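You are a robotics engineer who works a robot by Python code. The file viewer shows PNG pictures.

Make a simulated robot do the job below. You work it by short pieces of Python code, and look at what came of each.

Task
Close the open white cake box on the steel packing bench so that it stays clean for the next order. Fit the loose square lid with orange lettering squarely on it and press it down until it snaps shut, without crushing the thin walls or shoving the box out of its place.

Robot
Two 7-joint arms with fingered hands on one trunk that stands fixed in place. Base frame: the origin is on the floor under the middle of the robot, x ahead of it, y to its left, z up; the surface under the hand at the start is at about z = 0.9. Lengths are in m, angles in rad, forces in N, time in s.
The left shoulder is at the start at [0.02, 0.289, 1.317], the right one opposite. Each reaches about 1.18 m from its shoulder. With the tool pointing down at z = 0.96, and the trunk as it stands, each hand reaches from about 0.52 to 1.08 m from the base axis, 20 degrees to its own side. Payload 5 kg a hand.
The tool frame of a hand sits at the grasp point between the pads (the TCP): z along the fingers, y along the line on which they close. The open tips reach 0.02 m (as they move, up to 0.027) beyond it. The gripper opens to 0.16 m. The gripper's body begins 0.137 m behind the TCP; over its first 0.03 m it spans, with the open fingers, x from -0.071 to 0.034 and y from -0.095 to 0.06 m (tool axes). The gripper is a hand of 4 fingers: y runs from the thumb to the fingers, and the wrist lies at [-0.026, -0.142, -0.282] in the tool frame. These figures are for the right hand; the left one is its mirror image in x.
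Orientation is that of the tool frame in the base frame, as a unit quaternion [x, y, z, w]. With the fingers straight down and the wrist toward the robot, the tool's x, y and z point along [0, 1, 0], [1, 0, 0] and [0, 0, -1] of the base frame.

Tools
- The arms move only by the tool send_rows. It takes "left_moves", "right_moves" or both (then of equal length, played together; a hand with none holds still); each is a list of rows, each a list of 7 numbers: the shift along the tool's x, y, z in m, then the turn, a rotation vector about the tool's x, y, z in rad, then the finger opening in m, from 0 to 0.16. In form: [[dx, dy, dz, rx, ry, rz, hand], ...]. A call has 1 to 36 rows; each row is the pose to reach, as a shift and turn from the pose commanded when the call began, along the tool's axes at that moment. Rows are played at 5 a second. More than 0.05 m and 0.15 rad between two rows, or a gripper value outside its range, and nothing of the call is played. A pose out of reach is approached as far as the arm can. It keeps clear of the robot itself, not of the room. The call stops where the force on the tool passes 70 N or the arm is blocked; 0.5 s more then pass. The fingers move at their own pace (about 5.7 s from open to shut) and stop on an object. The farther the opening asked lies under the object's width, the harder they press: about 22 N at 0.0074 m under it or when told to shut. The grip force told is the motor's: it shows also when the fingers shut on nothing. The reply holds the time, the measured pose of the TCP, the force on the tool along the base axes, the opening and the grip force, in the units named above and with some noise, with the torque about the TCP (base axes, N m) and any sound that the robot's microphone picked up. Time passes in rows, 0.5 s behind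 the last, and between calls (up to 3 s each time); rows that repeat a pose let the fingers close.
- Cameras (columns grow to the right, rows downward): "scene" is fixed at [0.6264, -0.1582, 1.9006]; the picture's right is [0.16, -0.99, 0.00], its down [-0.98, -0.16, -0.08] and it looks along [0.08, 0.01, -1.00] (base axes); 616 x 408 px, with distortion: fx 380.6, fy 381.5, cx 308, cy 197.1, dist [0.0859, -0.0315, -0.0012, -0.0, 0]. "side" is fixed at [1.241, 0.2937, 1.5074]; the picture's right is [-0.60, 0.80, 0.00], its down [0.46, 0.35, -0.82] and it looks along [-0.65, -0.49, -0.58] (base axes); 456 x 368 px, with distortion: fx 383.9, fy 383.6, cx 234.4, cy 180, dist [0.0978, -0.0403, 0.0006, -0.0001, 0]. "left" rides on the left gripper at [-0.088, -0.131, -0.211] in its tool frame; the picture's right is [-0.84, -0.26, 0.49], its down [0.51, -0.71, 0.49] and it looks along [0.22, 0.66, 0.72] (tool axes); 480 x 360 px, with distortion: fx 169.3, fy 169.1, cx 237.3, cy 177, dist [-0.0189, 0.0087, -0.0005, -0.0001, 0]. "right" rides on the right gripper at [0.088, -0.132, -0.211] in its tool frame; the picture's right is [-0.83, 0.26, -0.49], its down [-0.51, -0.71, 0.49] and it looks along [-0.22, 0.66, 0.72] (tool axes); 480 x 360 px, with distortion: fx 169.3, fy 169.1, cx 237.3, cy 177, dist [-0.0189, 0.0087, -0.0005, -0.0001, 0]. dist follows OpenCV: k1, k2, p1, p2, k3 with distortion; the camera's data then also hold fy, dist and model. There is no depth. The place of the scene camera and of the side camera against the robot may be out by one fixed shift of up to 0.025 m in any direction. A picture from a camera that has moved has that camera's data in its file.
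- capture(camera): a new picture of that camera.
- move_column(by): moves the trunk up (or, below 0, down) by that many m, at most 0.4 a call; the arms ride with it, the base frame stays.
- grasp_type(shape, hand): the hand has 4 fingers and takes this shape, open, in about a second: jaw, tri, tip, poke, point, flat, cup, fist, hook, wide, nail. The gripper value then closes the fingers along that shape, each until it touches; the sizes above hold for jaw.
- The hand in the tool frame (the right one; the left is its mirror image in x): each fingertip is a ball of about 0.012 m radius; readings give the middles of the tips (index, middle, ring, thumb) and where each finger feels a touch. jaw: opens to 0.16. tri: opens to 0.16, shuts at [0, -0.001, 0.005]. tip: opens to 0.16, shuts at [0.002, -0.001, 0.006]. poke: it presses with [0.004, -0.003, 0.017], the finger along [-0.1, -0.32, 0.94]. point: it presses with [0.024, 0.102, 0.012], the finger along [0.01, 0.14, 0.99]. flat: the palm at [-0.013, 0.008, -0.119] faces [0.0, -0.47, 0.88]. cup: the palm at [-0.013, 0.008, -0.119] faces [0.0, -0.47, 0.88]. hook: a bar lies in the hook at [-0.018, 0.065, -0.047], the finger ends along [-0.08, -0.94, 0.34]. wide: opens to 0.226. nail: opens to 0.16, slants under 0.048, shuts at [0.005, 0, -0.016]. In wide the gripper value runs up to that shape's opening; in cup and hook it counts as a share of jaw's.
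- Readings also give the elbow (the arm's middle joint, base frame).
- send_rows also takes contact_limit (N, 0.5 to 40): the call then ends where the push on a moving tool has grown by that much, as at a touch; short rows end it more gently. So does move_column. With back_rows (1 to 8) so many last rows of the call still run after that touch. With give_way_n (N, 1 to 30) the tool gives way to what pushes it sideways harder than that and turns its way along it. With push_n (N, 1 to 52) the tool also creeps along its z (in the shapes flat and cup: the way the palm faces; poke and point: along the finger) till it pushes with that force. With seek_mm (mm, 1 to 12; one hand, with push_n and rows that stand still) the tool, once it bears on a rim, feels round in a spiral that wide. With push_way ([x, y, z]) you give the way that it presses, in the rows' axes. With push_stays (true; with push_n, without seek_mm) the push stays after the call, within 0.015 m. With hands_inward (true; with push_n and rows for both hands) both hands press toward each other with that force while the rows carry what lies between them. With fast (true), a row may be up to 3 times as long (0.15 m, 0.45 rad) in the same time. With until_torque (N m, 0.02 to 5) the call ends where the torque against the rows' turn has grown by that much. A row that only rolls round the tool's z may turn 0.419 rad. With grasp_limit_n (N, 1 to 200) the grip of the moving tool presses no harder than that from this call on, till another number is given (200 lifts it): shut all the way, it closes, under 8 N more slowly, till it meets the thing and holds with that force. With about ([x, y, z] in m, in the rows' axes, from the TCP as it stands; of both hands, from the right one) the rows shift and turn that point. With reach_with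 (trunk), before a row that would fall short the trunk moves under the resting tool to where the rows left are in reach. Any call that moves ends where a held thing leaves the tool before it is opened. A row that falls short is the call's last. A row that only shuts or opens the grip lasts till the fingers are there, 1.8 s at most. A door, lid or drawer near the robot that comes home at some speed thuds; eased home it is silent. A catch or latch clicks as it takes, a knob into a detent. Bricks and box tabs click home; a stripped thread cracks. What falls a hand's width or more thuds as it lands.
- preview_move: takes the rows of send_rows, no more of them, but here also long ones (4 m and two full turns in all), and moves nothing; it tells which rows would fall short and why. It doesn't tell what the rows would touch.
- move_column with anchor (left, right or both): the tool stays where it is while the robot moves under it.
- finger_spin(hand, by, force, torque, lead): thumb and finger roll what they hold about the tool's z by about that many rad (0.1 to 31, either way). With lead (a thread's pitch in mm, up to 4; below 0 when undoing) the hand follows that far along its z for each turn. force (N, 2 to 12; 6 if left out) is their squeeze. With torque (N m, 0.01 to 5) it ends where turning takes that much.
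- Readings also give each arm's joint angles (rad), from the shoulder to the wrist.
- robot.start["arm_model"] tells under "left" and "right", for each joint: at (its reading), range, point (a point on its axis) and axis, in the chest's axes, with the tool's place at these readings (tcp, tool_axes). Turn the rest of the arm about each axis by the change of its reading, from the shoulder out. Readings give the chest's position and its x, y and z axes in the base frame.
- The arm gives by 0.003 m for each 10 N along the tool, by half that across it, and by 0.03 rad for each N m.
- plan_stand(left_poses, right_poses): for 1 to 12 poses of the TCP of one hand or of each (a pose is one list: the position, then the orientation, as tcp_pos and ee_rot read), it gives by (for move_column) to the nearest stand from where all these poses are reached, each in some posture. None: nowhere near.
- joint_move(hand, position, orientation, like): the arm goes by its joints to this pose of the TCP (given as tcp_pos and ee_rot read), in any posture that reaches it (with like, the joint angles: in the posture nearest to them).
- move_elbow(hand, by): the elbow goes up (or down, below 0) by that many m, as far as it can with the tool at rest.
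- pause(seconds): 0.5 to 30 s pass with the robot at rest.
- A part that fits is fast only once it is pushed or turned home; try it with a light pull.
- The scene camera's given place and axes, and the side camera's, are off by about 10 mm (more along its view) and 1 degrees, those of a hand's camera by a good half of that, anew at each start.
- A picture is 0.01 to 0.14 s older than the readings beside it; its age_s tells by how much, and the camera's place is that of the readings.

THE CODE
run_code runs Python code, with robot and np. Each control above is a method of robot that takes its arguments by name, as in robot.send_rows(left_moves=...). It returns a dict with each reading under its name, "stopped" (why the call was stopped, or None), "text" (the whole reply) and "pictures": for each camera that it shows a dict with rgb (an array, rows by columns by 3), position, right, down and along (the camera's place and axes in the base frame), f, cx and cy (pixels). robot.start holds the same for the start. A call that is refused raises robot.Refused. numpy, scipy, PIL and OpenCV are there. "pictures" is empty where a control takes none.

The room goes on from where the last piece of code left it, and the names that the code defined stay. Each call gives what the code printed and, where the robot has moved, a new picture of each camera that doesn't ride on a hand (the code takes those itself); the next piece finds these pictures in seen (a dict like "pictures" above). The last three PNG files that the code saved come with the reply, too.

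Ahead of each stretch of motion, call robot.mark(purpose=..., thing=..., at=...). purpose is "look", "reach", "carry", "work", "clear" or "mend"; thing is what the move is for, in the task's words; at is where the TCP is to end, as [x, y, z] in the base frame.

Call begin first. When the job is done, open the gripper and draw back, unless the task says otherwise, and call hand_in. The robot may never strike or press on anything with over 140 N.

Request:
begin()

```text
The code runs in /workdir/runs/start0.
time: 0.0
left_tcp_pos: [0.7729, 0.1029, 1.2142]
left_ee_rot: [0.707, 0.707, 0.0, -0.001]
left_force: [0.0, 0.6, 0.0]
left_ft_torque: [-0.02, -0.04, -0.01]
left_grip_width: 0.1599
left_grip_force: 0.0
left_shape: jaw
left_fingertips: [[-0.0106, 0.091, 0.005], [0.0192, 0.0916, 0.0056], [0.0486, 0.093, 0.0], [0.0001, -0.093, 0.0024]]
left_joint angles: [2.384, 0.326, 0.813, 1.607, 1.74, 0.867, -1.984]
left_elbow: [0.3338, 0.4079, 1.6132]
right_tcp_pos: [0.6992, -0.4522, 1.1771]
right_ee_rot: [0.707, 0.707, 0.0, -0.001]
right_force: [-0.6, 0.5, -0.5]
right_ft_torque: [0.0, 0.0, 0.0]
right_grip_width: 0.1596
right_grip_force: 0.0
right_shape: jaw
right_fingertips: [[0.0107, 0.0913, 0.0047], [-0.0188, 0.0925, 0.0061], [-0.0484, 0.0933, 0.0007], [-0.0002, -0.0932, 0.0029]]
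right_joint angles: [2.777, 0.367, -0.136, 1.84, -0.288, -0.257, -0.105]
right_elbow: [0.2027, -0.4537, 1.6929]
trunk travel left (down, up): [-0.319, 0.371]
chest position: [0.0096, -0.0029, 1.3175]
chest axes: [[1.0, 0.0004, -0.0077], [-0.0004, 1.0, 0.0016], [0.0077, -0.0016, 1.0]]
at 0 s; pictures: scene, side
```

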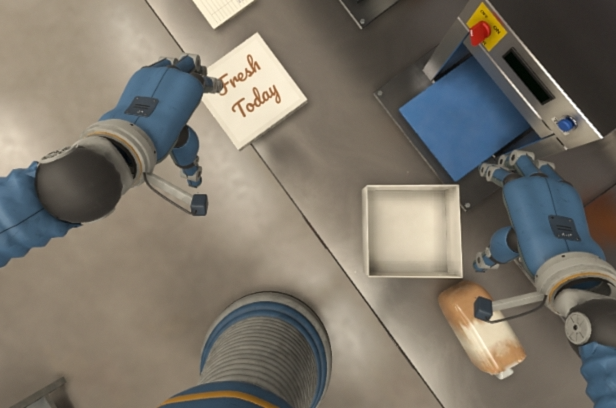

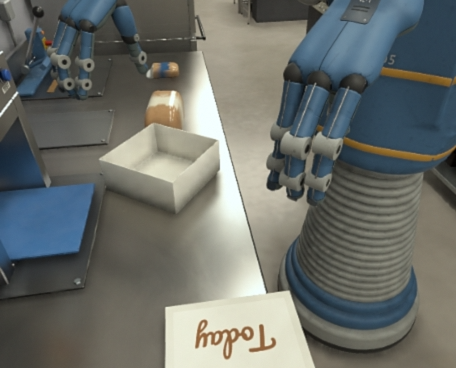

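```python
import numpy as np, cv2
from PIL import Image
print(robot.start.keys())
P=robot.start['pictures']
for k,v in P.items():
    print(k,{a:b for a,b in v.items() if a!='rgb'})
def save(img,name,s=2,box=None):
    im=Image.fromarray(img.astype(np.uint8))
    if box: im=im.crop(box)
    im=im.resize((int(im.width*s),int(im.height*s)),Image.BICUBIC); im.save(name)
L=robot.capture(camera='left'); R=robot.capture(camera='right')
print(L.keys())
print({a:b for a,b in L['pictures']['left'].items() if a!='rgb'})
save(P['scene']['rgb'],'scene.png',2.5)
save(L['pictures']['left']['rgb'],'l.png',2.5)
save(R['pictures']['right']['rgb'],'r.png',2.5)
print(robot.start['arm_model'])
```

```text
dict_keys(['stopped', 'text', 'time', 'left_tcp_pos', 'left_ee_rot', 'left_force', 'left_ft_torque', 'left_grip_width', 'left_grip_force', 'left_shape', 'left_fingertips', 'left_joint angles', 'left_elbow', 'right_tcp_pos', 'right_ee_rot', 'right_force', 'right_ft_torque', 'right_grip_width', 'right_grip_force', 'right_shape', 'right_fingertips', 'right_joint angles', 'right_elbow', 'trunk travel left (down, up)', 'chest position', 'chest axes', 'pictures', 'arm_model'])
scene {'position': array([ 0.6264, -0.1582,  1.9006]), 'right': array([ 0.1642, -0.9864,  0.    ]), 'down': array([-0.9829, -0.1636, -0.0842]), 'along': array([ 0.083 ,  0.0138, -0.9965]), 'f': 380.6, 'cx': 308.0, 'cy': 197.1, 'fy': 381.5, 'dist': array([ 0.0859, -0.0315, -0.0012, -0.    ,  0.    ]), 'model': 'radial', 'age_s': 0.089}
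right {'position': array([ 0.567 , -0.3648,  1.3873]), 'right': array([ 0.2593, -0.8348,  0.4858]), 'down': array([-0.7095, -0.5059, -0.4907]), 'along': array([ 0.6553, -0.2174, -0.7235]), 'f': 169.3, 'cx': 237.3, 'cy': 177.0, 'fy': 169.1, 'dist': array([-0.0189,  0.0087, -0.0005, -0.0001,  0.    ]), 'model': 'radial', 'age_s': 0.037}
left {'position': array([0.6421, 0.0133, 1.4261]), 'right': array([-0.2598, -0.8341, -0.4867]), 'down': array([-0.7099,  0.5066, -0.4893]), 'along': array([ 0.6546,  0.2184, -0.7238]), 'f': 169.3, 'cx': 237.3, 'cy': 177.0, 'fy': 169.1, 'dist': array([-0.0189,  0.0087, -0.0005, -0.0001,  0.    ]), 'model': 'radial', 'age_s': 0.039}
side {'position': array([1.241 , 0.2937, 1.5074]), 'right': array([-0.5972,  0.8021,  0.    ]), 'down': array([ 0.4646,  0.3459, -0.8152]), 'along': array([-0.6539, -0.4868, -0.5792]), 'f': 383.9, 'cx': 234.4, 'cy': 180.0, 'fy': 383.6, 'dist': array([ 0.0978, -0.0403,  0.0006, -0.0001,  0.    ]), 'model': 'radial', 'age_s': 0.102}
dict_keys(['stopped', 'text', 'taken', 'pictures'])
{'position': array([0.6421, 0.0133, 1.4261]), 'right': array([-0.2598, -0.8341, -0.4867]), 'down': array([-0.7099,  0.5066, -0.4893]), 'along': array([ 0.6546,  0.2184, -0.7238]), 'f': 169.3, 'cx': 237.3, 'cy': 177.0, 'fy': 169.1, 'dist': array([-0.0189,  0.0087, -0.0005, -0.0001,  0.    ]), 'model': 'radial', 'age_s': 0.039}
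{'left': {'at': [2.38377, 0.32673, 0.81263, 1.60658, 1.74044, 0.8676, -1.98374], 'range': [[-1.15192, 2.96706], [-0.40143, 2.56563], [-2.56563, 2.56563], [0.03491, 2.51327], [-2.86234, 2.86234], [-2.00713, 2.00713], [-3.00197, 3.00197]], 'point': [[0.0098, 0.2104, 0.0007], [0.0099, 0.2912, 0.0006], [0.0965, 0.3344, 0.0934], [0.3215, 0.4114, 0.2999], [0.429, 0.3293, 0.281], [0.6082, 0.133, 0.1906], [0.6419, 0.133, 0.1472]], 'axis': [[0.0, -1.0, 0.0016], [-0.7316, 0.0011, 0.6818], [-0.6457, -0.3221, -0.6923], [0.3807, 0.6502, -0.6575], [-0.6384, 0.6992, 0.3218], [0.7237, 0.4028, 0.5604], [-0.6128, 0.0016, 0.7902]], 'slides': [False, False, False, False, False, False, False], 'tcp': [0.7546, 0.1061, -0.0893], 'tool_axes': [[-0.0003, 1.0, -0.0022], [0.9999, 0.0003, 0.0139], [0.0139, -0.0022, -0.9999]]}, 'right': {'at': [2.77682, 0.36634, -0.13544, 1.83958, -0.28763, -0.25604, -0.10489], 'range': [[-1.15192, 2.96706], [-0.40143, 2.56563], [-2.56563, 2.56563], [0.03491, 2.51327], [-2.86234, 2.86234], [-2.00713, 2.00713], [-3.00197, 3.00197]], 'point': [[0.0098, -0.2061, 0.0014], [0.0098, -0.287, 0.0015], [0.0536, -0.3348, 0.1189], [0.1873, -0.4509, 0.3794], [0.3112, -0.4676, 0.3245], [0.5336, -0.4753, 0.1533], [0.5673, -0.4754, 0.1099]], 'axis': [[0.0, -1.0, 0.0016], [0.937, -0.0006, -0.3495], [0.3263, -0.3568, 0.8754], [0.2505, 0.9256, 0.2839], [0.7921, -0.0274, -0.6098], [-0.0824, -0.9947, -0.0623], [0.6132, -0.0013, -0.7899]], 'slides': [False, False, False, False, False, False, False], 'tcp': [0.68, -0.4494, -0.1266], 'tool_axes': [[-0.0003, 1.0, -0.0019], [0.9999, 0.0004, 0.0143], [0.0143, -0.0019, -0.9999]]}}
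at 0 s; pictures: scene.png, l.png, r.png
```

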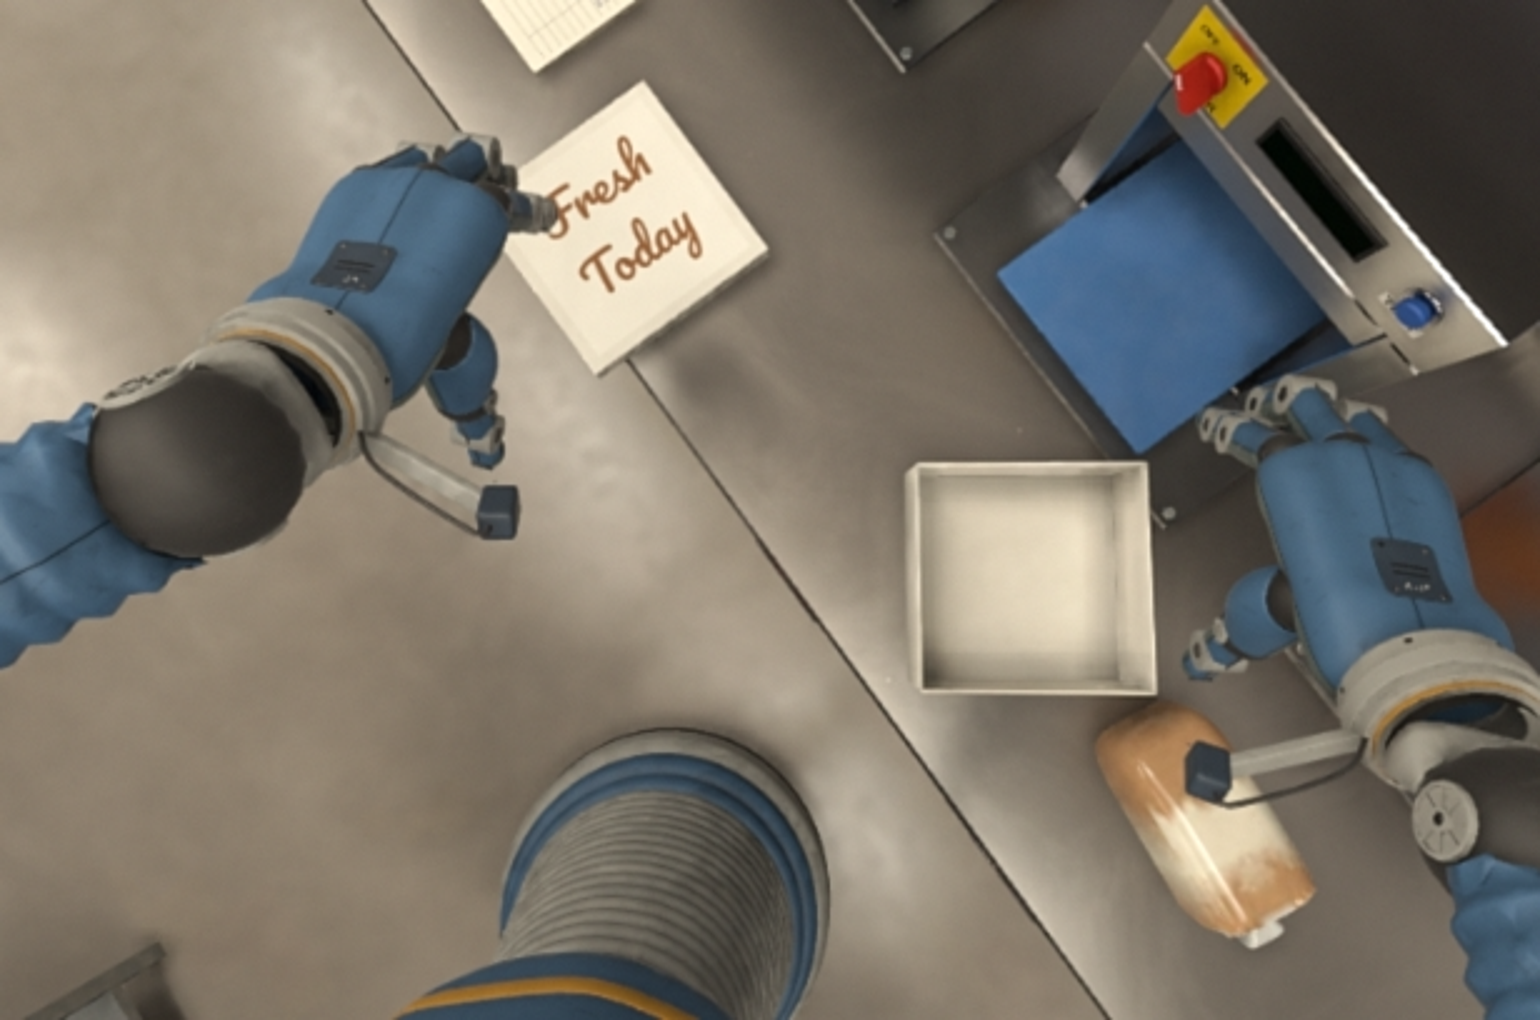

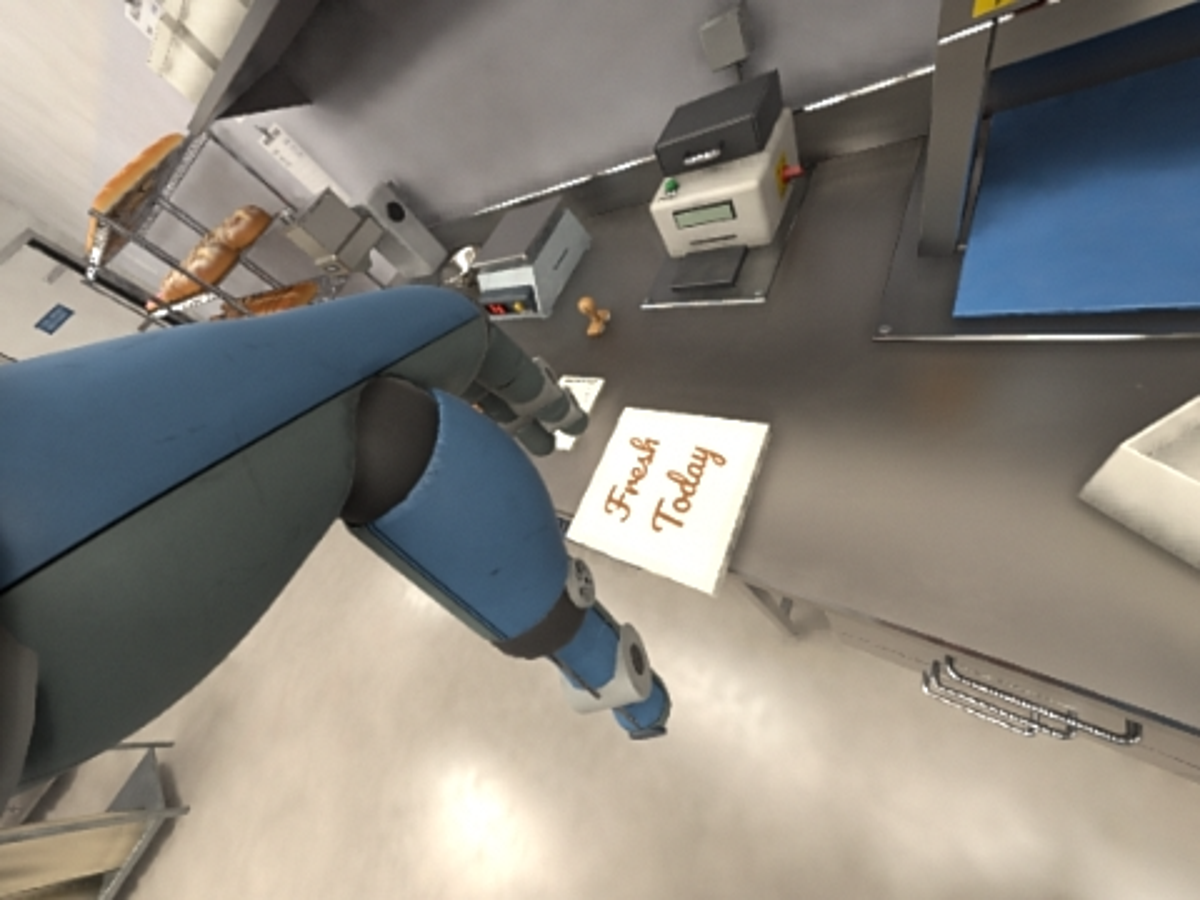

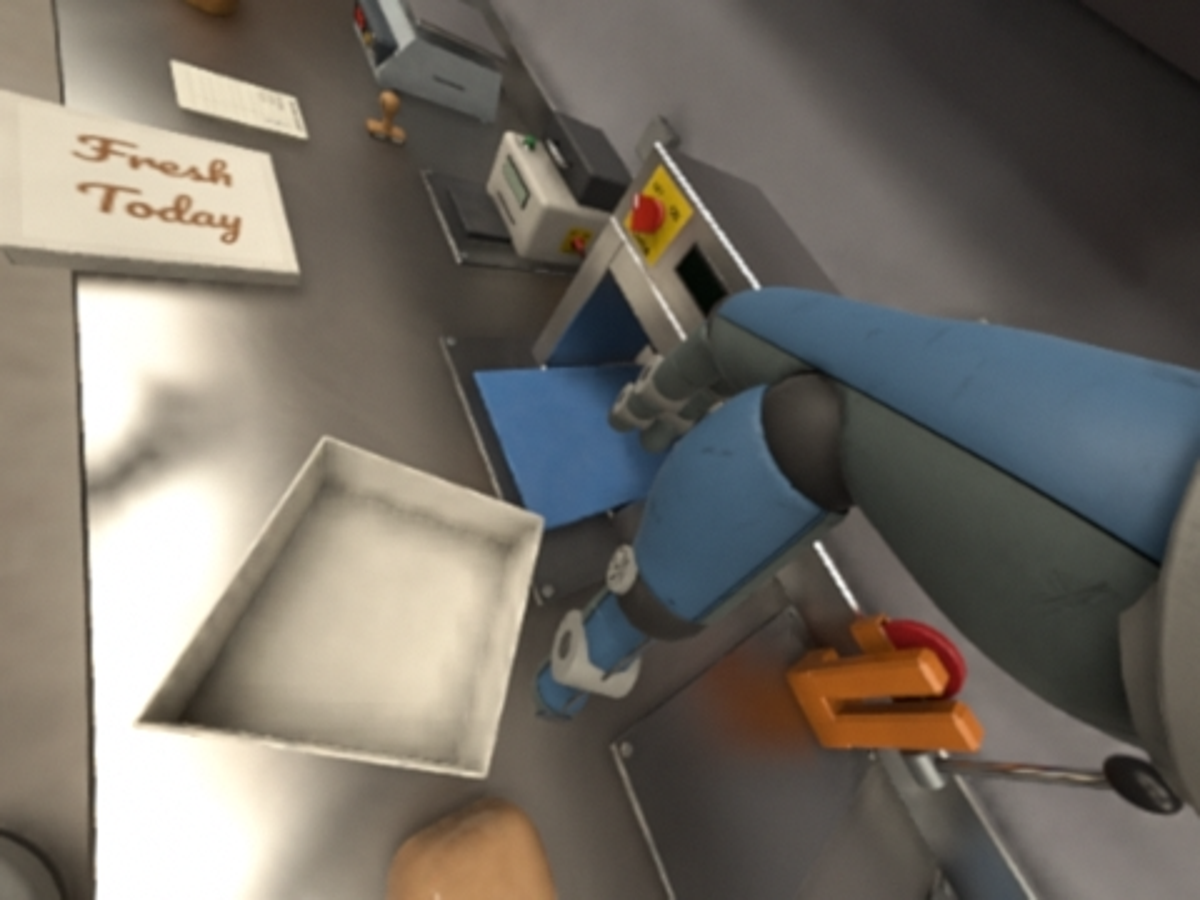

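```python
def avg(cam,n=6):
    ims=[];
    for i in range(n):
        c=robot.capture(camera=cam)['pictures'][cam]; ims.append(c['rgb'].astype(float))
    c=dict(c); c['rgb']=np.mean(ims,0); return c
C0={k:avg(k) for k in ['scene','side','left','right']}
def crop(c,box,s,grid=10):
    from PIL import ImageDraw
    im=Image.fromarray(np.clip(c['rgb'],0,255).astype(np.uint8)).crop(box)
    im=im.resize((int(im.width*s),int(im.height*s)),Image.BICUBIC)
    d=ImageDraw.Draw(im)
    for x in range((box[0]//grid+1)*grid,box[2],grid):
        X=(x+0.5-box[0])*s; d.line([(X,0),(X,8)],fill=(255,0,0)); d.text((X+2,8),str(x),fill=(255,0,0))
    for y in range((box[1]//grid+1)*grid,box[3],grid):
        Y=(y+0.5-box[1])*s; d.line([(0,Y),(8,Y)],fill=(255,0,0)); d.text((10,Y-5),str(y),fill=(255,0,0))
    return im
crop(C0['scene'],(185,20,325,160),8).save('a.png')
crop(C0['scene'],(345,165,485,295),8).save('b.png')
crop(C0['side'],(80,100,340,368),4.5).save('c.png')
```

```text
at 0 s; pictures: a.png, b.png, c.png
```

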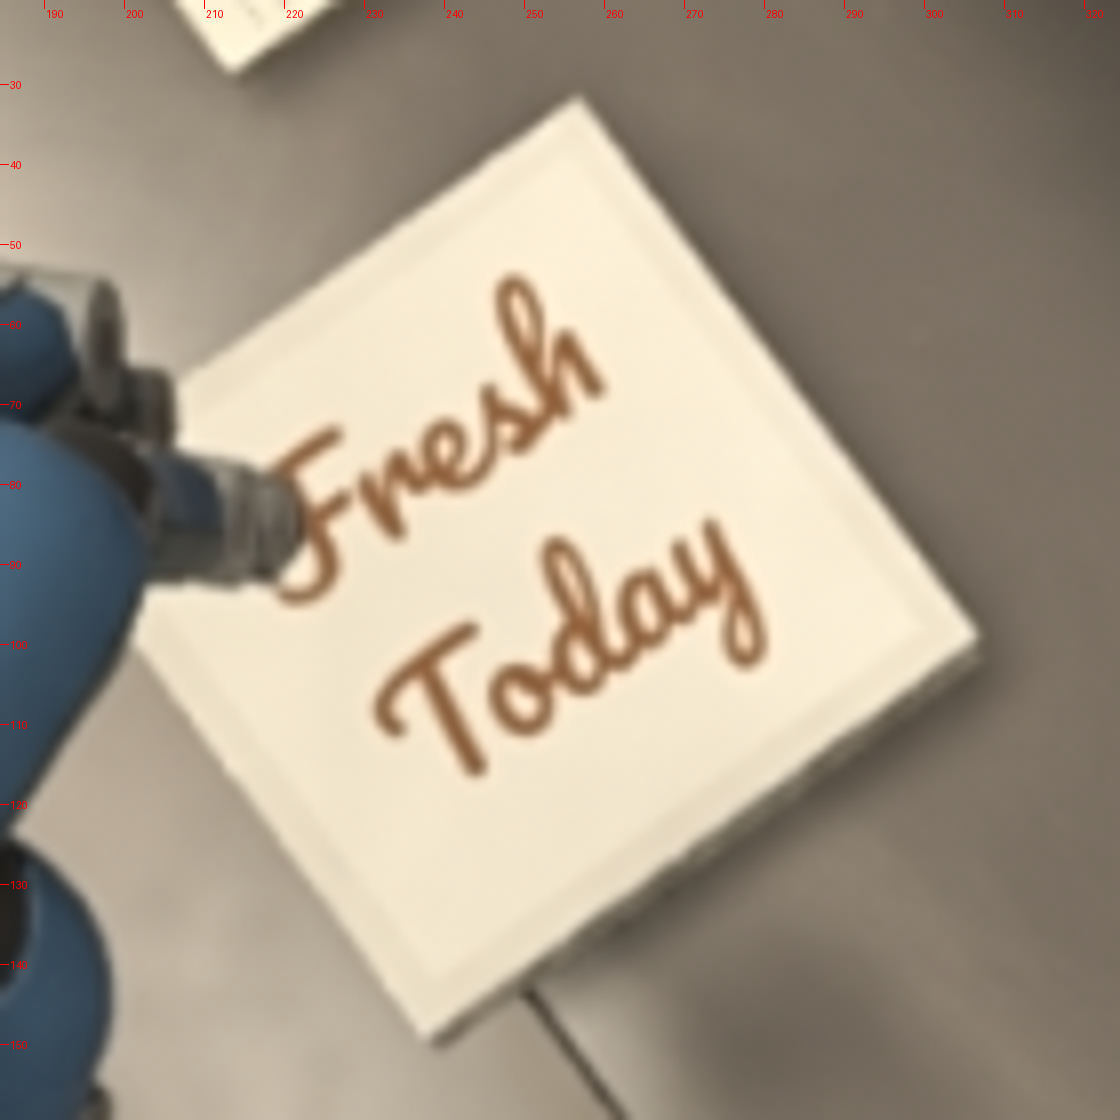

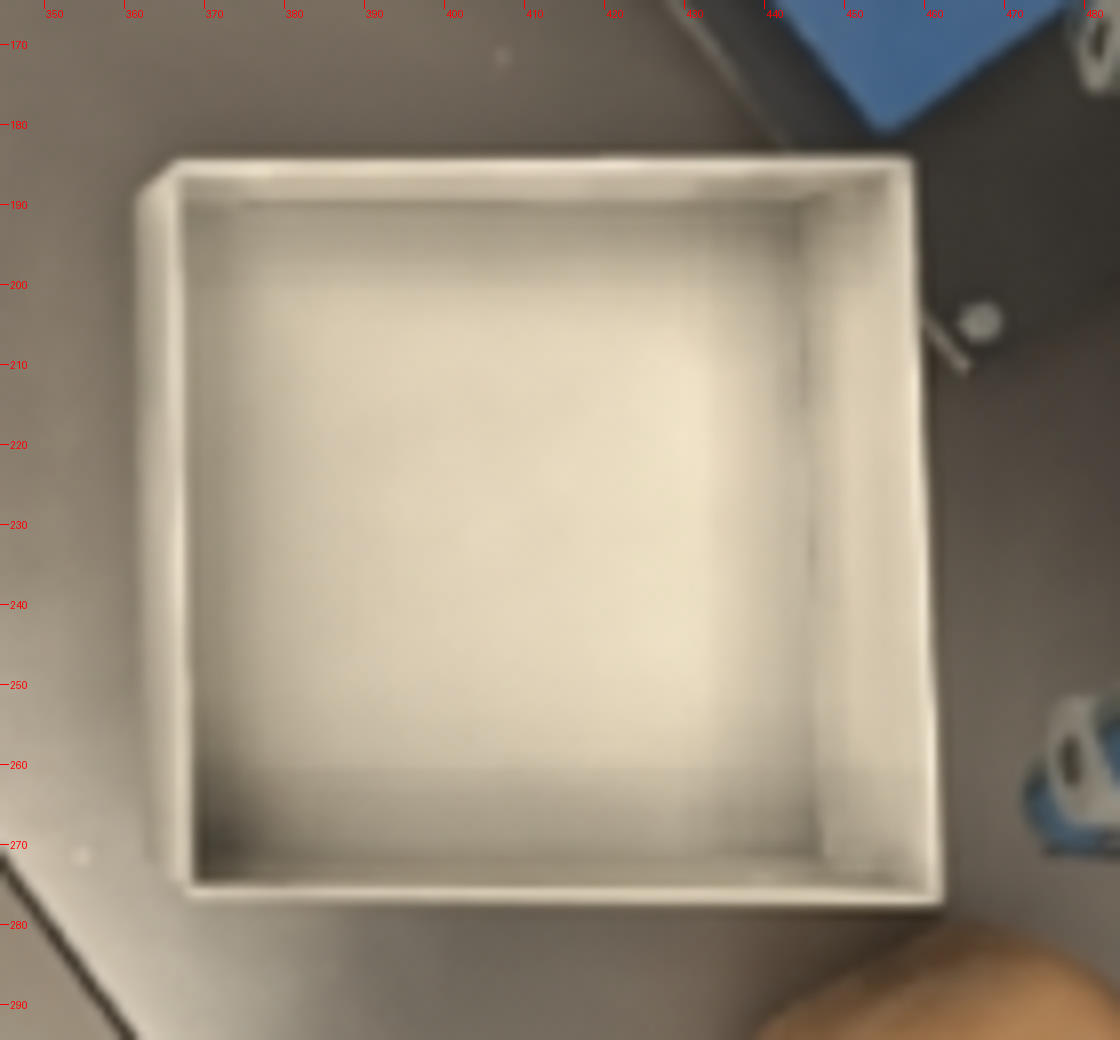

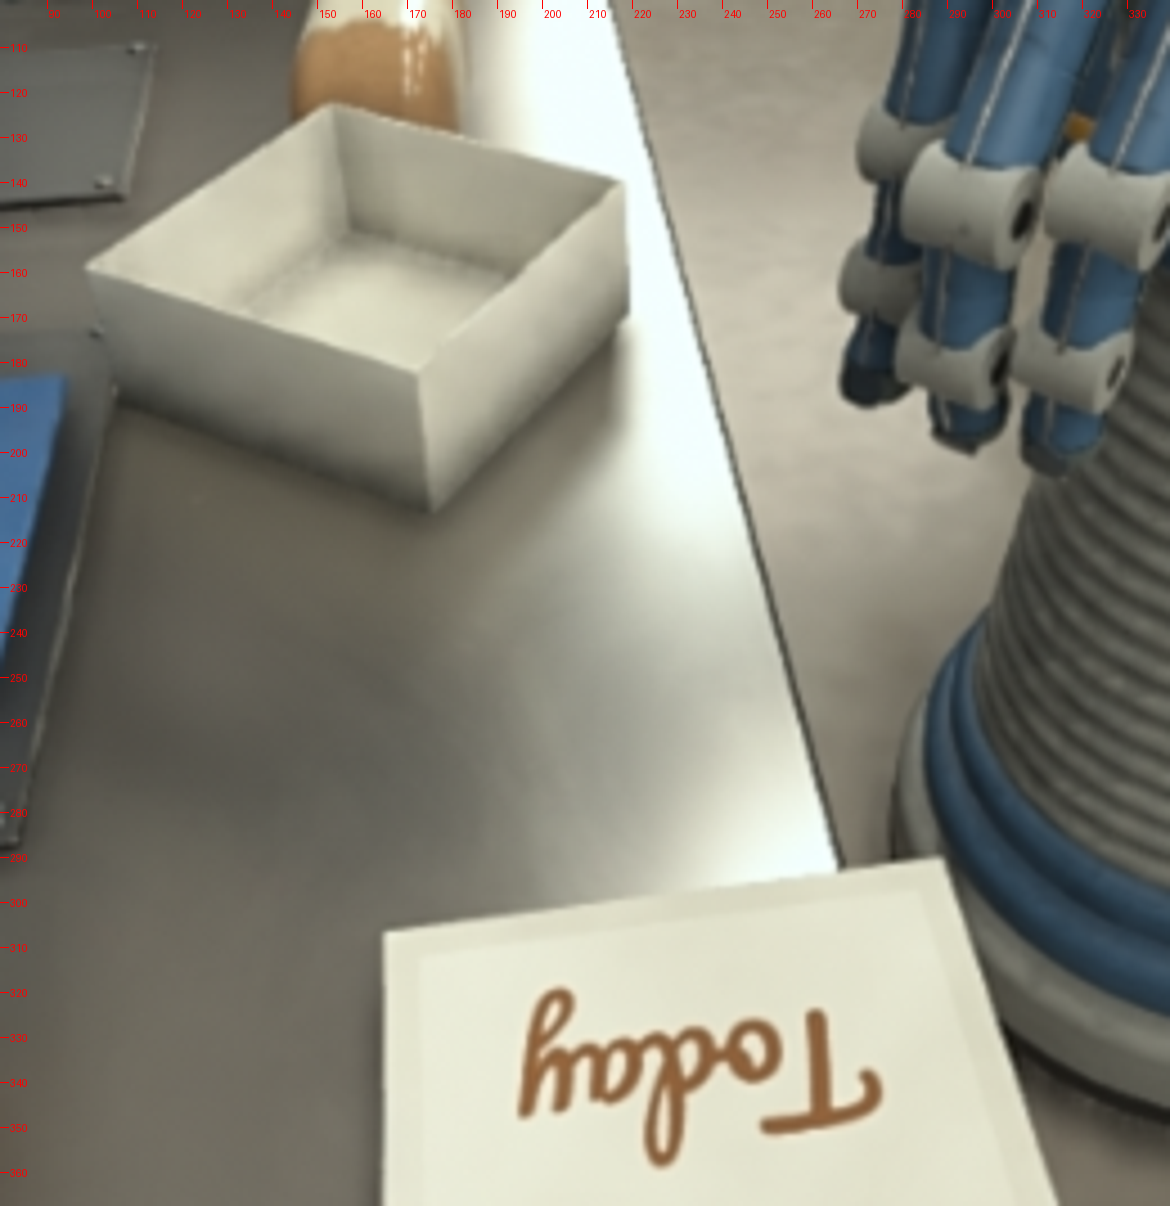

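```python
crop(C0['right'],(0,20,140,130),9).save('a.png')
crop(C0['right'],(40,160,240,330),6).save('b.png')
crop(C0['left'],(210,145,330,255),10).save('c.png')
```

```text
at 0 s; pictures: a.png, b.png, c.png
```

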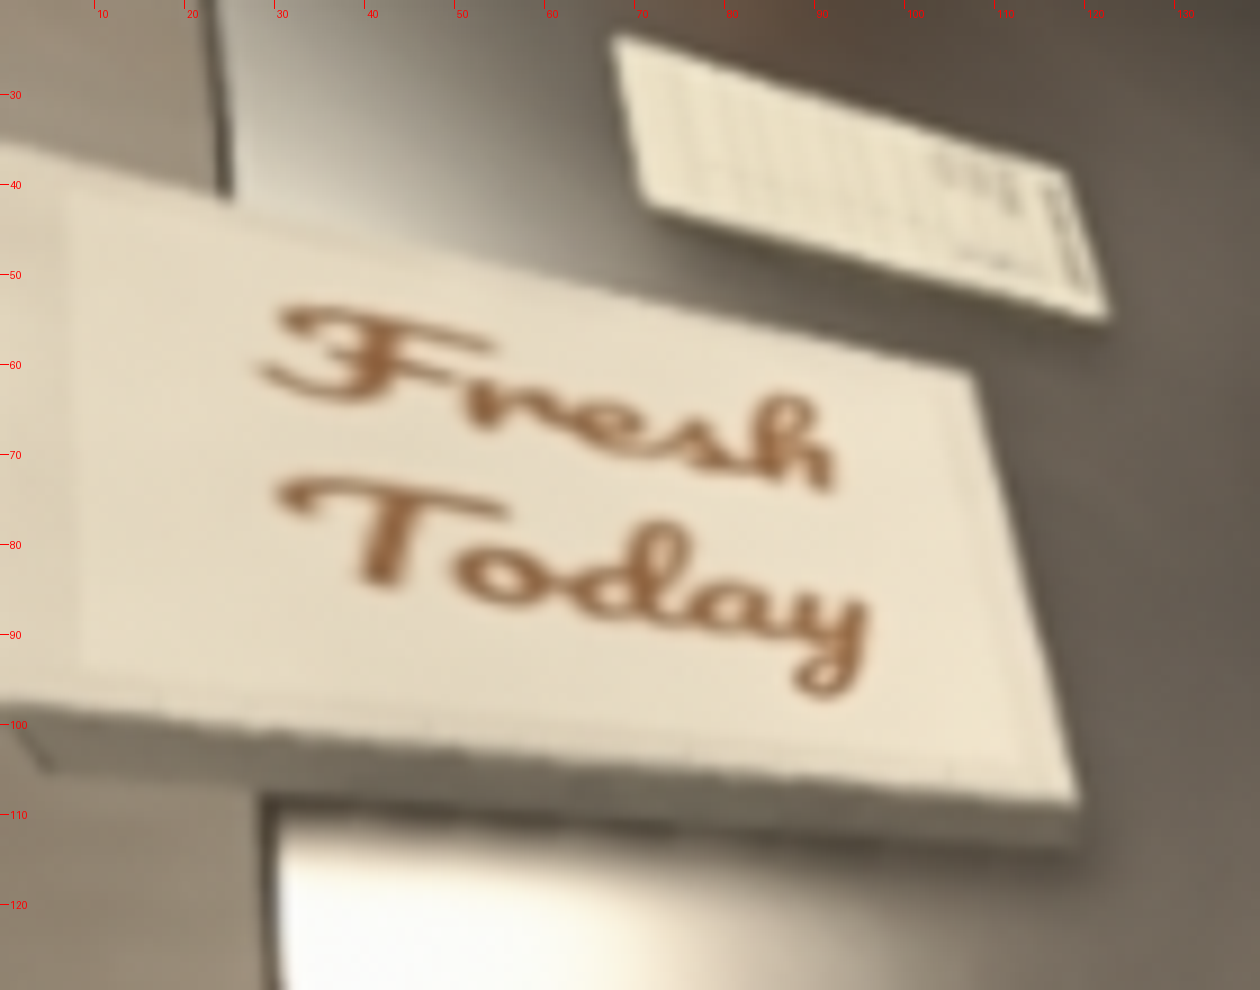

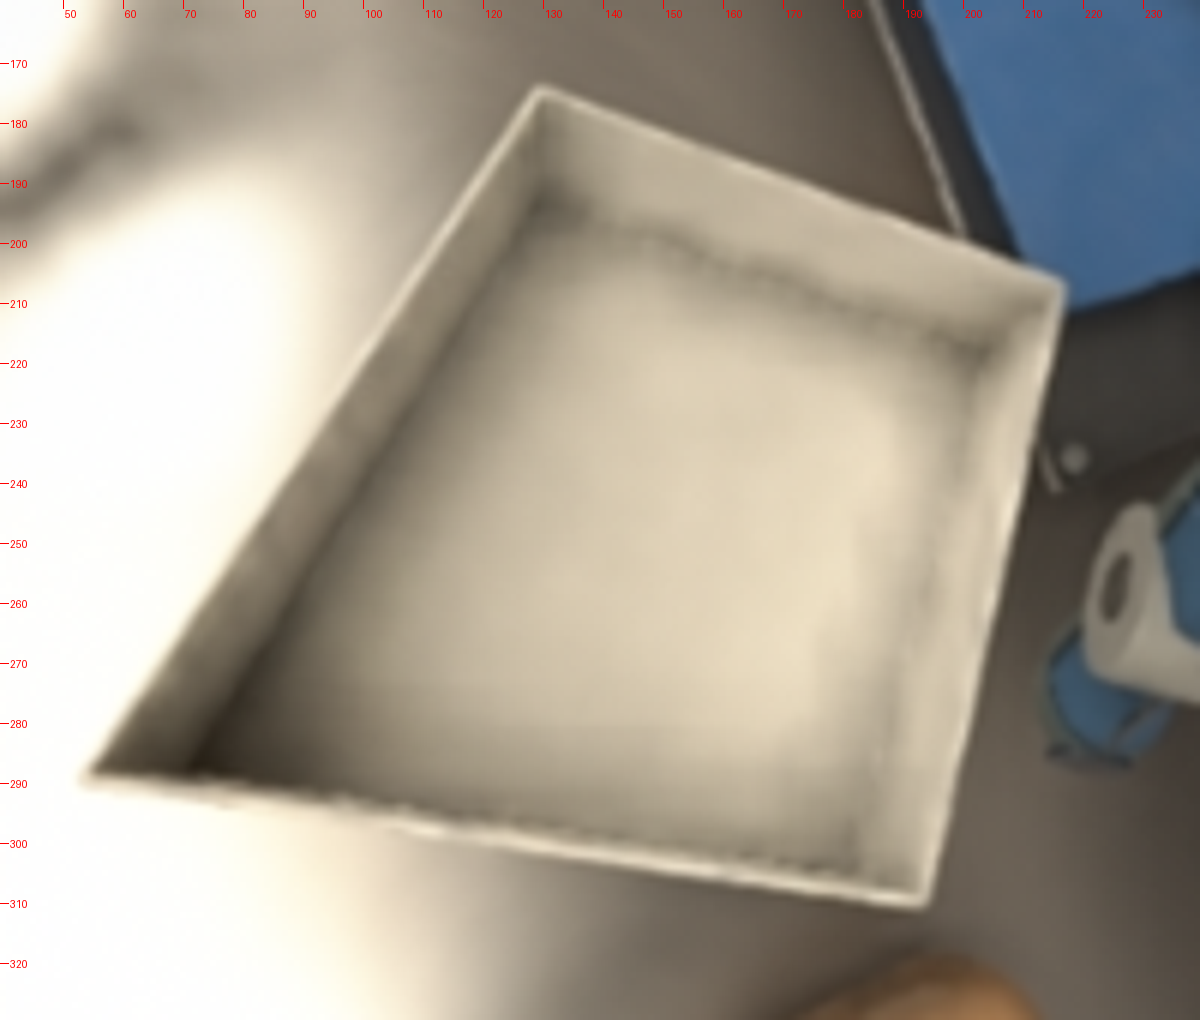

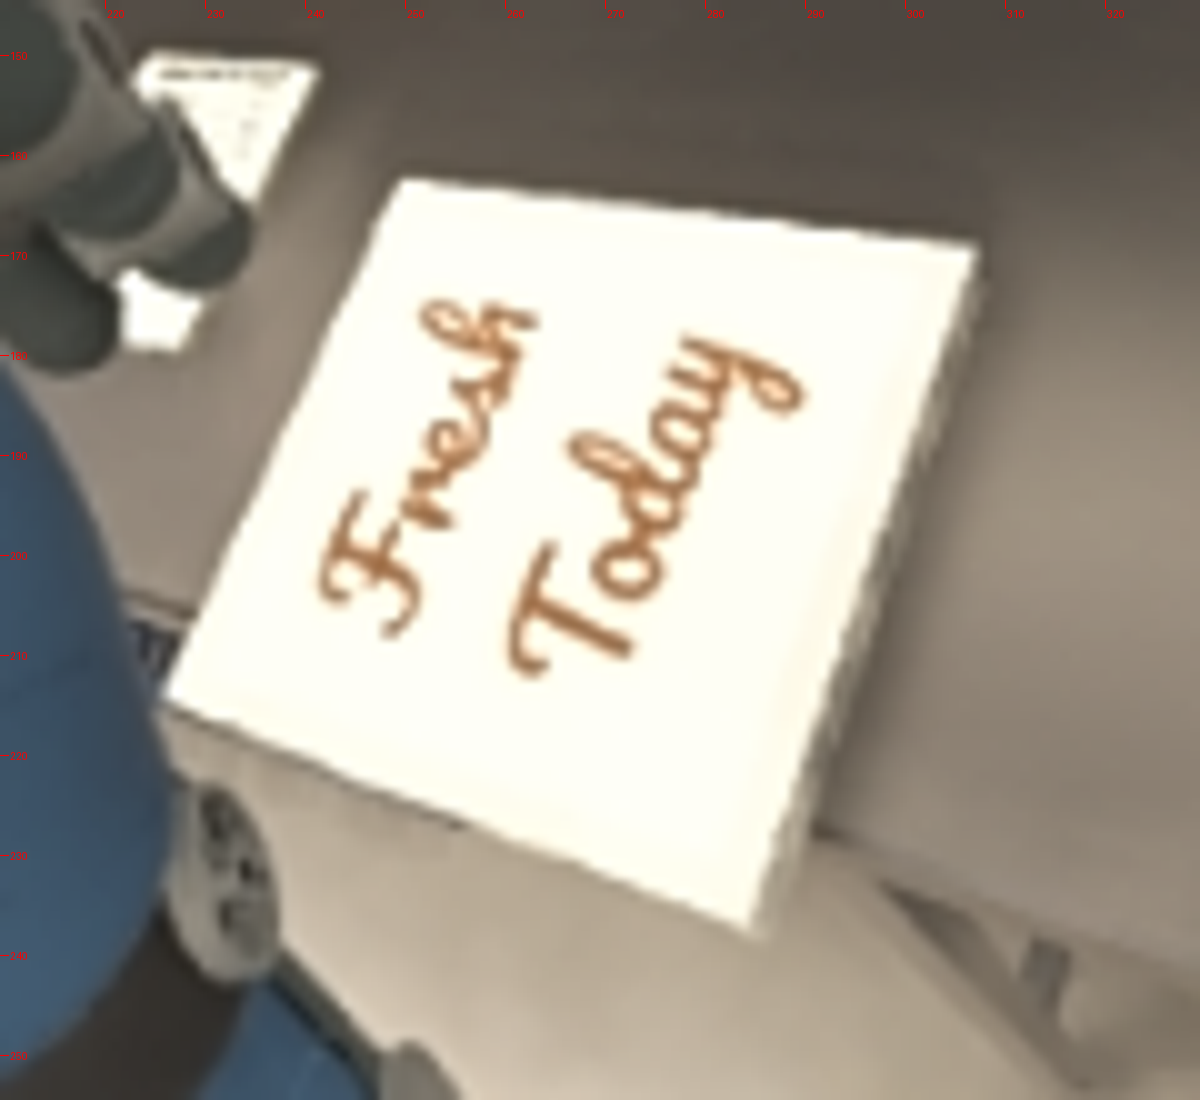

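```python
from scipy.spatial.transform import Rotation as Rot
from scipy.optimize import least_squares
def camR(c):
    M=np.array([c['right'],c['down'],c['along']],float); u,s,vt=np.linalg.svd(M); return u@vt
def proj(c,X,d=np.zeros(6)):
    X=np.atleast_2d(X)
    Y=(X-c['position'])@camR(c).T
    Y=Rot.from_rotvec(d[3:]).apply(Y-d[:3])
    x=Y[:,0]/Y[:,2]; y=Y[:,1]/Y[:,2]; k1,k2,p1,p2,k3=c['dist']; r=x*x+y*y
    g=1+k1*r+k2*r*r+k3*r**3
    xd=x*g+2*p1*x*y+p2*(r+2*x*x); yd=y*g+p1*(r+2*y*y)+2*p2*x*y
    return np.c_[c['f']*xd+c['cx'],c['fy']*yd+c['cy']]
def ray(c,uv,d=np.zeros(6)):
    K=np.array([[c['f'],0,c['cx']],[0,c['fy'],c['cy']],[0,0,1]])
    p=cv2.undistortPoints(np.array(uv,float).reshape(-1,1,2),K,np.array(c['dist'],float)).reshape(-1,2)
    v=np.c_[p,np.ones(len(p))]; v=Rot.from_rotvec(d[3:]).inv().apply(v)@camR(c)
    return c['position']+d[:3]@camR(c), v/np.linalg.norm(v,axis=1)[:,None]
def onz(c,uv,z,d=np.zeros(6)):
    o,v=ray(c,uv,d); return o+v*((z-o[2])/v[:,2])[:,None]
def tri(obs,D=None):
    A=np.zeros((3,3));b=np.zeros(3)
    for k,uv in obs.items():
        o,v=ray(C0[k],uv,D[k] if D else np.zeros(6)); v=v[0]; M=np.eye(3)-np.outer(v,v); A+=M; b+=M@o
    return np.linalg.solve(A,b)
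obs={'A':{'scene':(256.8,31.0),'left':(248.3,162.2),'right':(107.5,61)},
'B':{'scene':(307,98.7),'left':(306.3,168.8),'right':(119.5,109),'side':(164.5,306.5)},
'C':{'scene':(237.7,149.8),'left':(283.3,237.6),'side':(289,290)},
'D':{'left':(224.4,214.2)},
'Cb':{'right':(5,105.3)},'Bb':{'right':(119.3,114)},
'E':{'scene':(365.7,184.3),'right':(129.2,173.3),'side':(172.5,183)},
'F':{'scene':(458.6,183.8),'right':(217.5,206.5),'side':(98.3,158.8)},
'G':{'scene':(462.5,277.6),'right':(194.3,311),'side':(153.3,122)},
'H':{'scene':(366.8,276.6),'right':(52,290),'side':(218.5,139.6)},
'Eb':{'side':(175.5,213.5),'scene':(361.5,188.7)},'Fb':{'side':(105.5,187.5)},'Hb':{'side':(219.3,170)}}
for k,o in obs.items():
    if len(o)>1: print(k,tri(o).round(4))
crop(C0['left'],(330,90,480,250),7).save('a.png')
crop(C0['scene'],(340,0,520,215),5.5).save('b.png')
crop(C0['right'],(150,50,280,310),4.5).save('c.png')
```

```text
A [1.1015 0.0735 0.9563]
B [ 0.9652 -0.0748  0.9254]
C [0.8008 0.0831 0.9107]
E [ 0.754  -0.2545  0.9994]
F [ 0.7902 -0.4711  0.9968]
G [ 0.5731 -0.5066  0.9974]
H [ 0.5405 -0.29    1.0023]
Eb [ 0.7483 -0.2717  0.8861]
at 0 s; pictures: a.png, b.png, c.png
```

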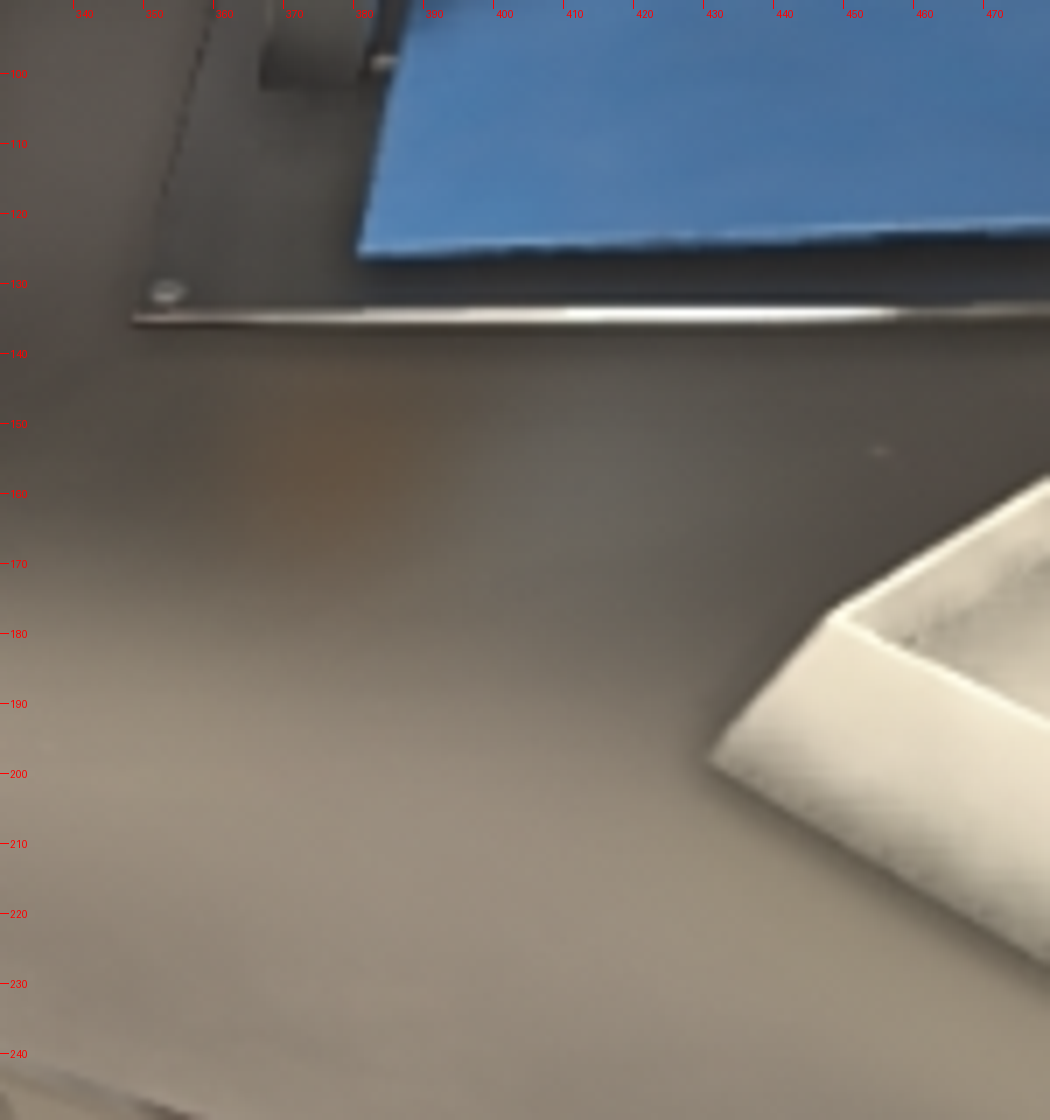

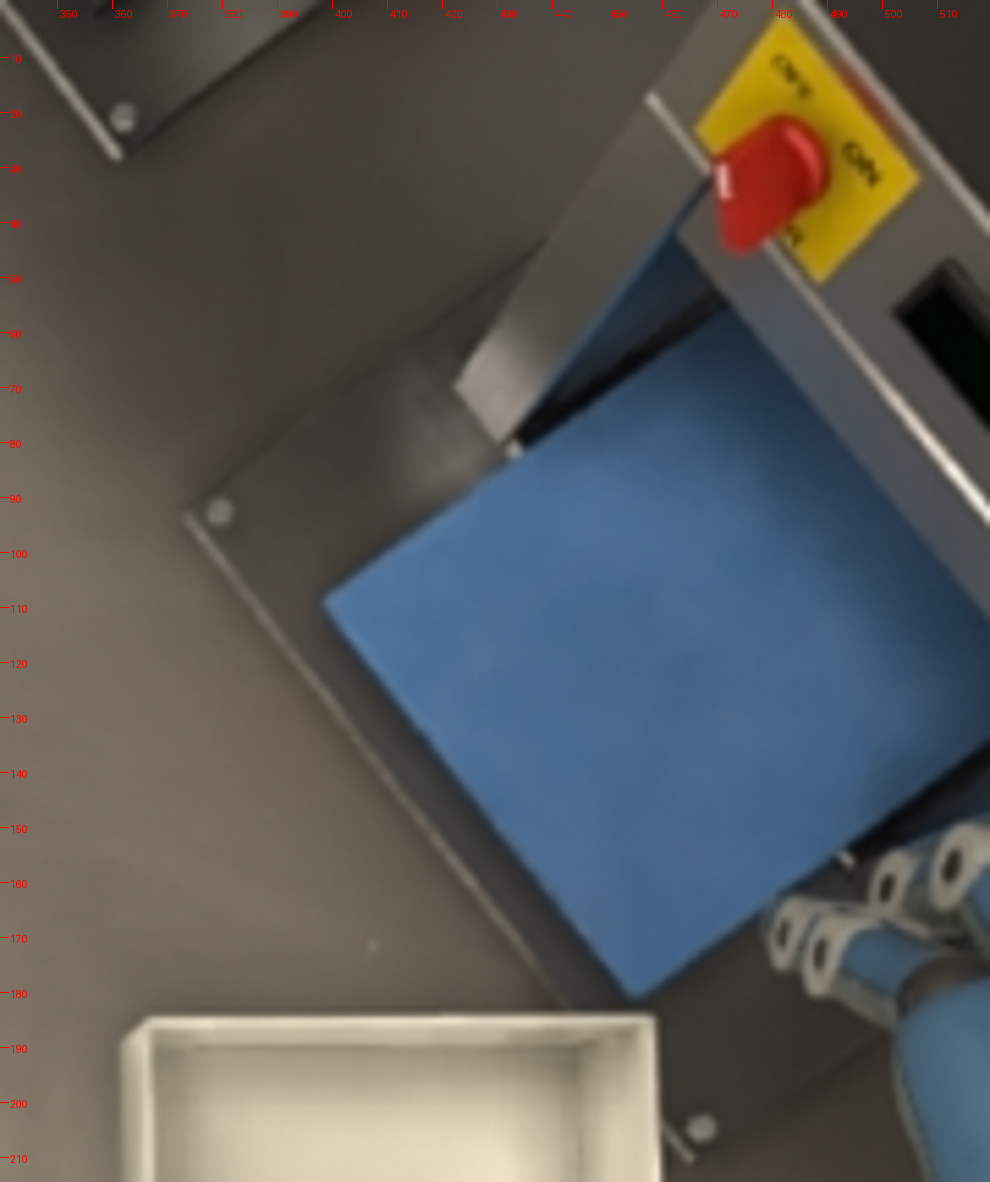

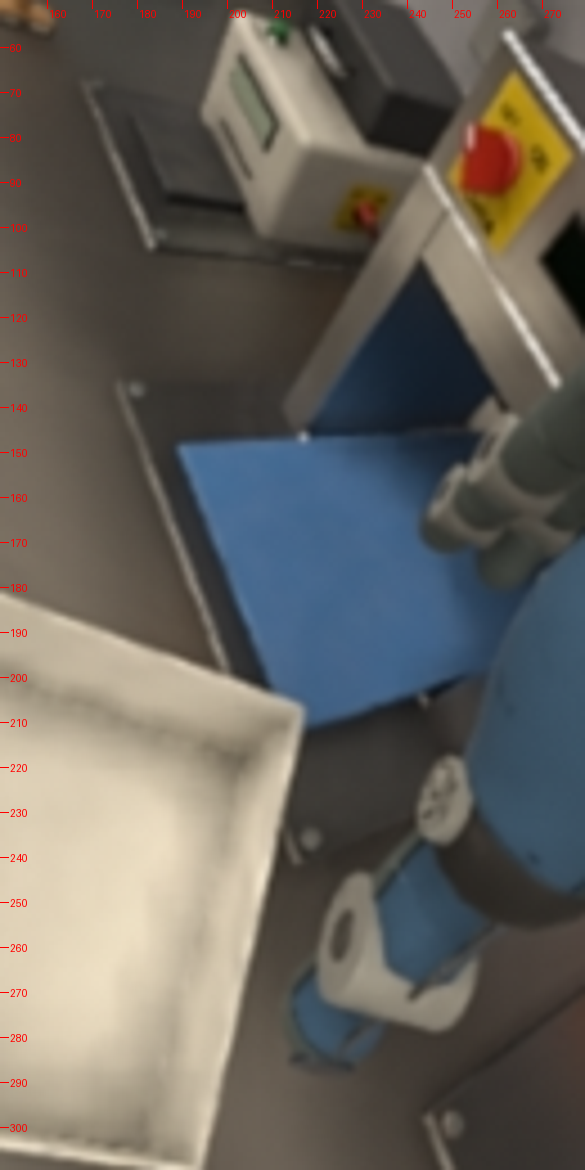

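```python
obs['E']['left']=(448,177); obs['Eb']['left']=(430.5,198.3)
obs['s1']={'scene':(379.4,92.5),'left':(353.5,131.1),'right':(179.8,135.8)}
obs['s2']={'scene':(467.2,204.6),'right':(218.5,235.8),'side':(101,173.3)}
obs['b1']={'scene':(398.3,108.7),'left':(380.5,125.3),'right':(189,148.5)}
obs['p1']={'scene':(213.5,29),'right':(71,42.3)}
free=['s1','s2','b1','p1']
cams=['scene','side','left','right']
def sq(cx,cy,yaw,w,z,w2=None):
    w2=w2 or w
    c,s=np.cos(yaw),np.sin(yaw)
    return [np.array([cx+c*a*w/2-s*b*w2/2,cy+s*a*w/2+c*b*w2/2,z]) for a,b in [(1,1),(1,-1),(-1,-1),(-1,1)]]
def model(p):
    zt=p[0]; pts={}
    for n,x in zip('ABCD',sq(p[1],p[2],p[3],p[4],zt+p[5])): pts[n]=x; pts[n+'b']=np.r_[x[:2],zt]
    for n,x in zip('EFGH',sq(p[6],p[7],p[8],p[9],zt+p[10])): pts[n]=x; pts[n+'b']=np.r_[x[:2],zt]
    D={c:p[11+6*i:17+6*i] for i,c in enumerate(cams)}
    for i,n in enumerate(free): pts[n]=p[35+3*i:38+3*i]
    return pts,D
sig={'scene':[.012,.012,.018,.012,.012,.012],'side':[.012,.012,.018,.012,.012,.012],'left':[.004,.004,.006,.007,.007,.007],'right':[.004,.004,.006,.007,.007,.007]}
def res(p,verbose=False):
    pts,D=model(p); r=[]
    for n,o in obs.items():
        for c,uv in o.items():
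            e=proj(C0[c],pts[n],D[c])[0]-uv; r+=list(e/0.5)
            if verbose: print(n,c,e.round(2))
    for c in cams: r+=list(D[c]/sig[c])
    return np.array(r)
p0=np.r_[0.9,0.95,0.08,-0.75,0.225,0.02,0.665,-0.38,0.16,0.22,0.09,np.zeros(24),np.concatenate([tri(obs[n]) for n in free])]
S=least_squares(res,p0); p=S.x; res(p,True)
sd=np.sqrt(np.diag(np.linalg.inv(S.jac.T@S.jac)))
print(p[:11].round(4)); print(sd[:11].round(4))
pts,D=model(p)
for c in cams: print(c,D[c].round(4))
for n in pts: print(n,pts[n].round(4))
e=onz(C0['scene'],[(250.3,143.3),(262,158.5),(345,272.5),(361,294.5)],p[0],D['scene']); print(e)
```

```text
A scene [-0.1   0.12]
A left [0.38 0.12]
A right [-0.11  0.34]
B scene [ 0.02 -0.16]
B left [0.08 0.05]
B right [ 0.29 -0.57]
B side [ 0.25 -0.22]
C scene [-0.02 -0.64]
C left [ 0.04 -0.17]
C side [-0.29  0.24]
D left [-0.15  0.35]
Cb right [-0.59  0.37]
Bb right [0.63 0.02]
E scene [0.05 0.22]
E right [0.44 0.56]
E side [-0.36 -0.59]
E left [0.1  0.44]
F scene [0.02 0.19]
F right [0.06 0.14]
F side [-0.2 -0.7]
G scene [-0.14  0.09]
G right [-0.04 -0.64]
G side [-0.42  0.36]
H scene [0.4  0.06]
H right [-0.48 -0.1 ]
H side [0.59 0.66]
Eb side [0.   0.22]
Eb scene [-0.12  0.08]
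Eb left [-0.21 -0.64]
Fb side [-0.14  0.94]
Hb side [ 0.35 -0.92]
s1 scene [-0.11  0.23]
s1 left [-0.19 -0.13]
s1 right [0.24 0.03]
s2 scene [ 0.11 -0.19]
s2 right [0.1  0.05]
s2 side [0.26 0.04]
b1 scene [-0.23 -0.06]
b1 left [0.1  0.03]
b1 right [0.22 0.02]
p1 scene [ 0.01 -0.01]
p1 right [-0.01  0.01]
[ 0.9122  0.9614  0.0955 -0.7802  0.2263  0.0231  0.6602 -0.3673  0.1567
  0.2174  0.093 ]
[0.0074 0.0058 0.0048 0.0051 0.0029 0.0016 0.0037 0.0039 0.0047 0.0028
 0.0016]
scene [-0.0114 -0.0004 -0.019  -0.004   0.026  -0.011 ]
side [-0.004  -0.0131  0.0005  0.0037 -0.0084  0.002 ]
left [0.0016 0.0006 0.0084 0.0008 0.0025 0.0072]
right [ 0.0007 -0.     -0.004   0.0049  0.0019  0.0028]
A [1.1214 0.0964 0.9353]
Ab [1.1214 0.0964 0.9122]
B [ 0.9623 -0.0645  0.9353]
Bb [ 0.9623 -0.0645  0.9122]
C [0.8015 0.0947 0.9353]
Cb [0.8015 0.0947 0.9122]
D [0.9606 0.2555 0.9353]
Db [0.9606 0.2555 0.9122]
E [ 0.7506 -0.2429  1.0052]
Eb [ 0.7506 -0.2429  0.9122]
F [ 0.7845 -0.4577  1.0052]
Fb [ 0.7845 -0.4577  0.9122]
G [ 0.5698 -0.4916  1.0052]
Gb [ 0.5698 -0.4916  0.9122]
H [ 0.5358 -0.2768  1.0052]
Hb [ 0.5358 -0.2768  0.9122]
s1 [ 1.0088 -0.2509  0.9241]
s2 [ 0.7508 -0.5154  0.9173]
b1 [ 0.9693 -0.3039  0.9357]
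p1 [1.1163 0.2161 0.9215]
[[ 0.82653675  0.06946861  0.91224776]
 [ 0.79067326  0.03157873  0.91224776]
 [ 0.5281085  -0.23209262  0.91224776]
 [ 0.47991716 -0.28053736  0.91224776]]
at 0 s; pictures: none, as the robot has not moved
```

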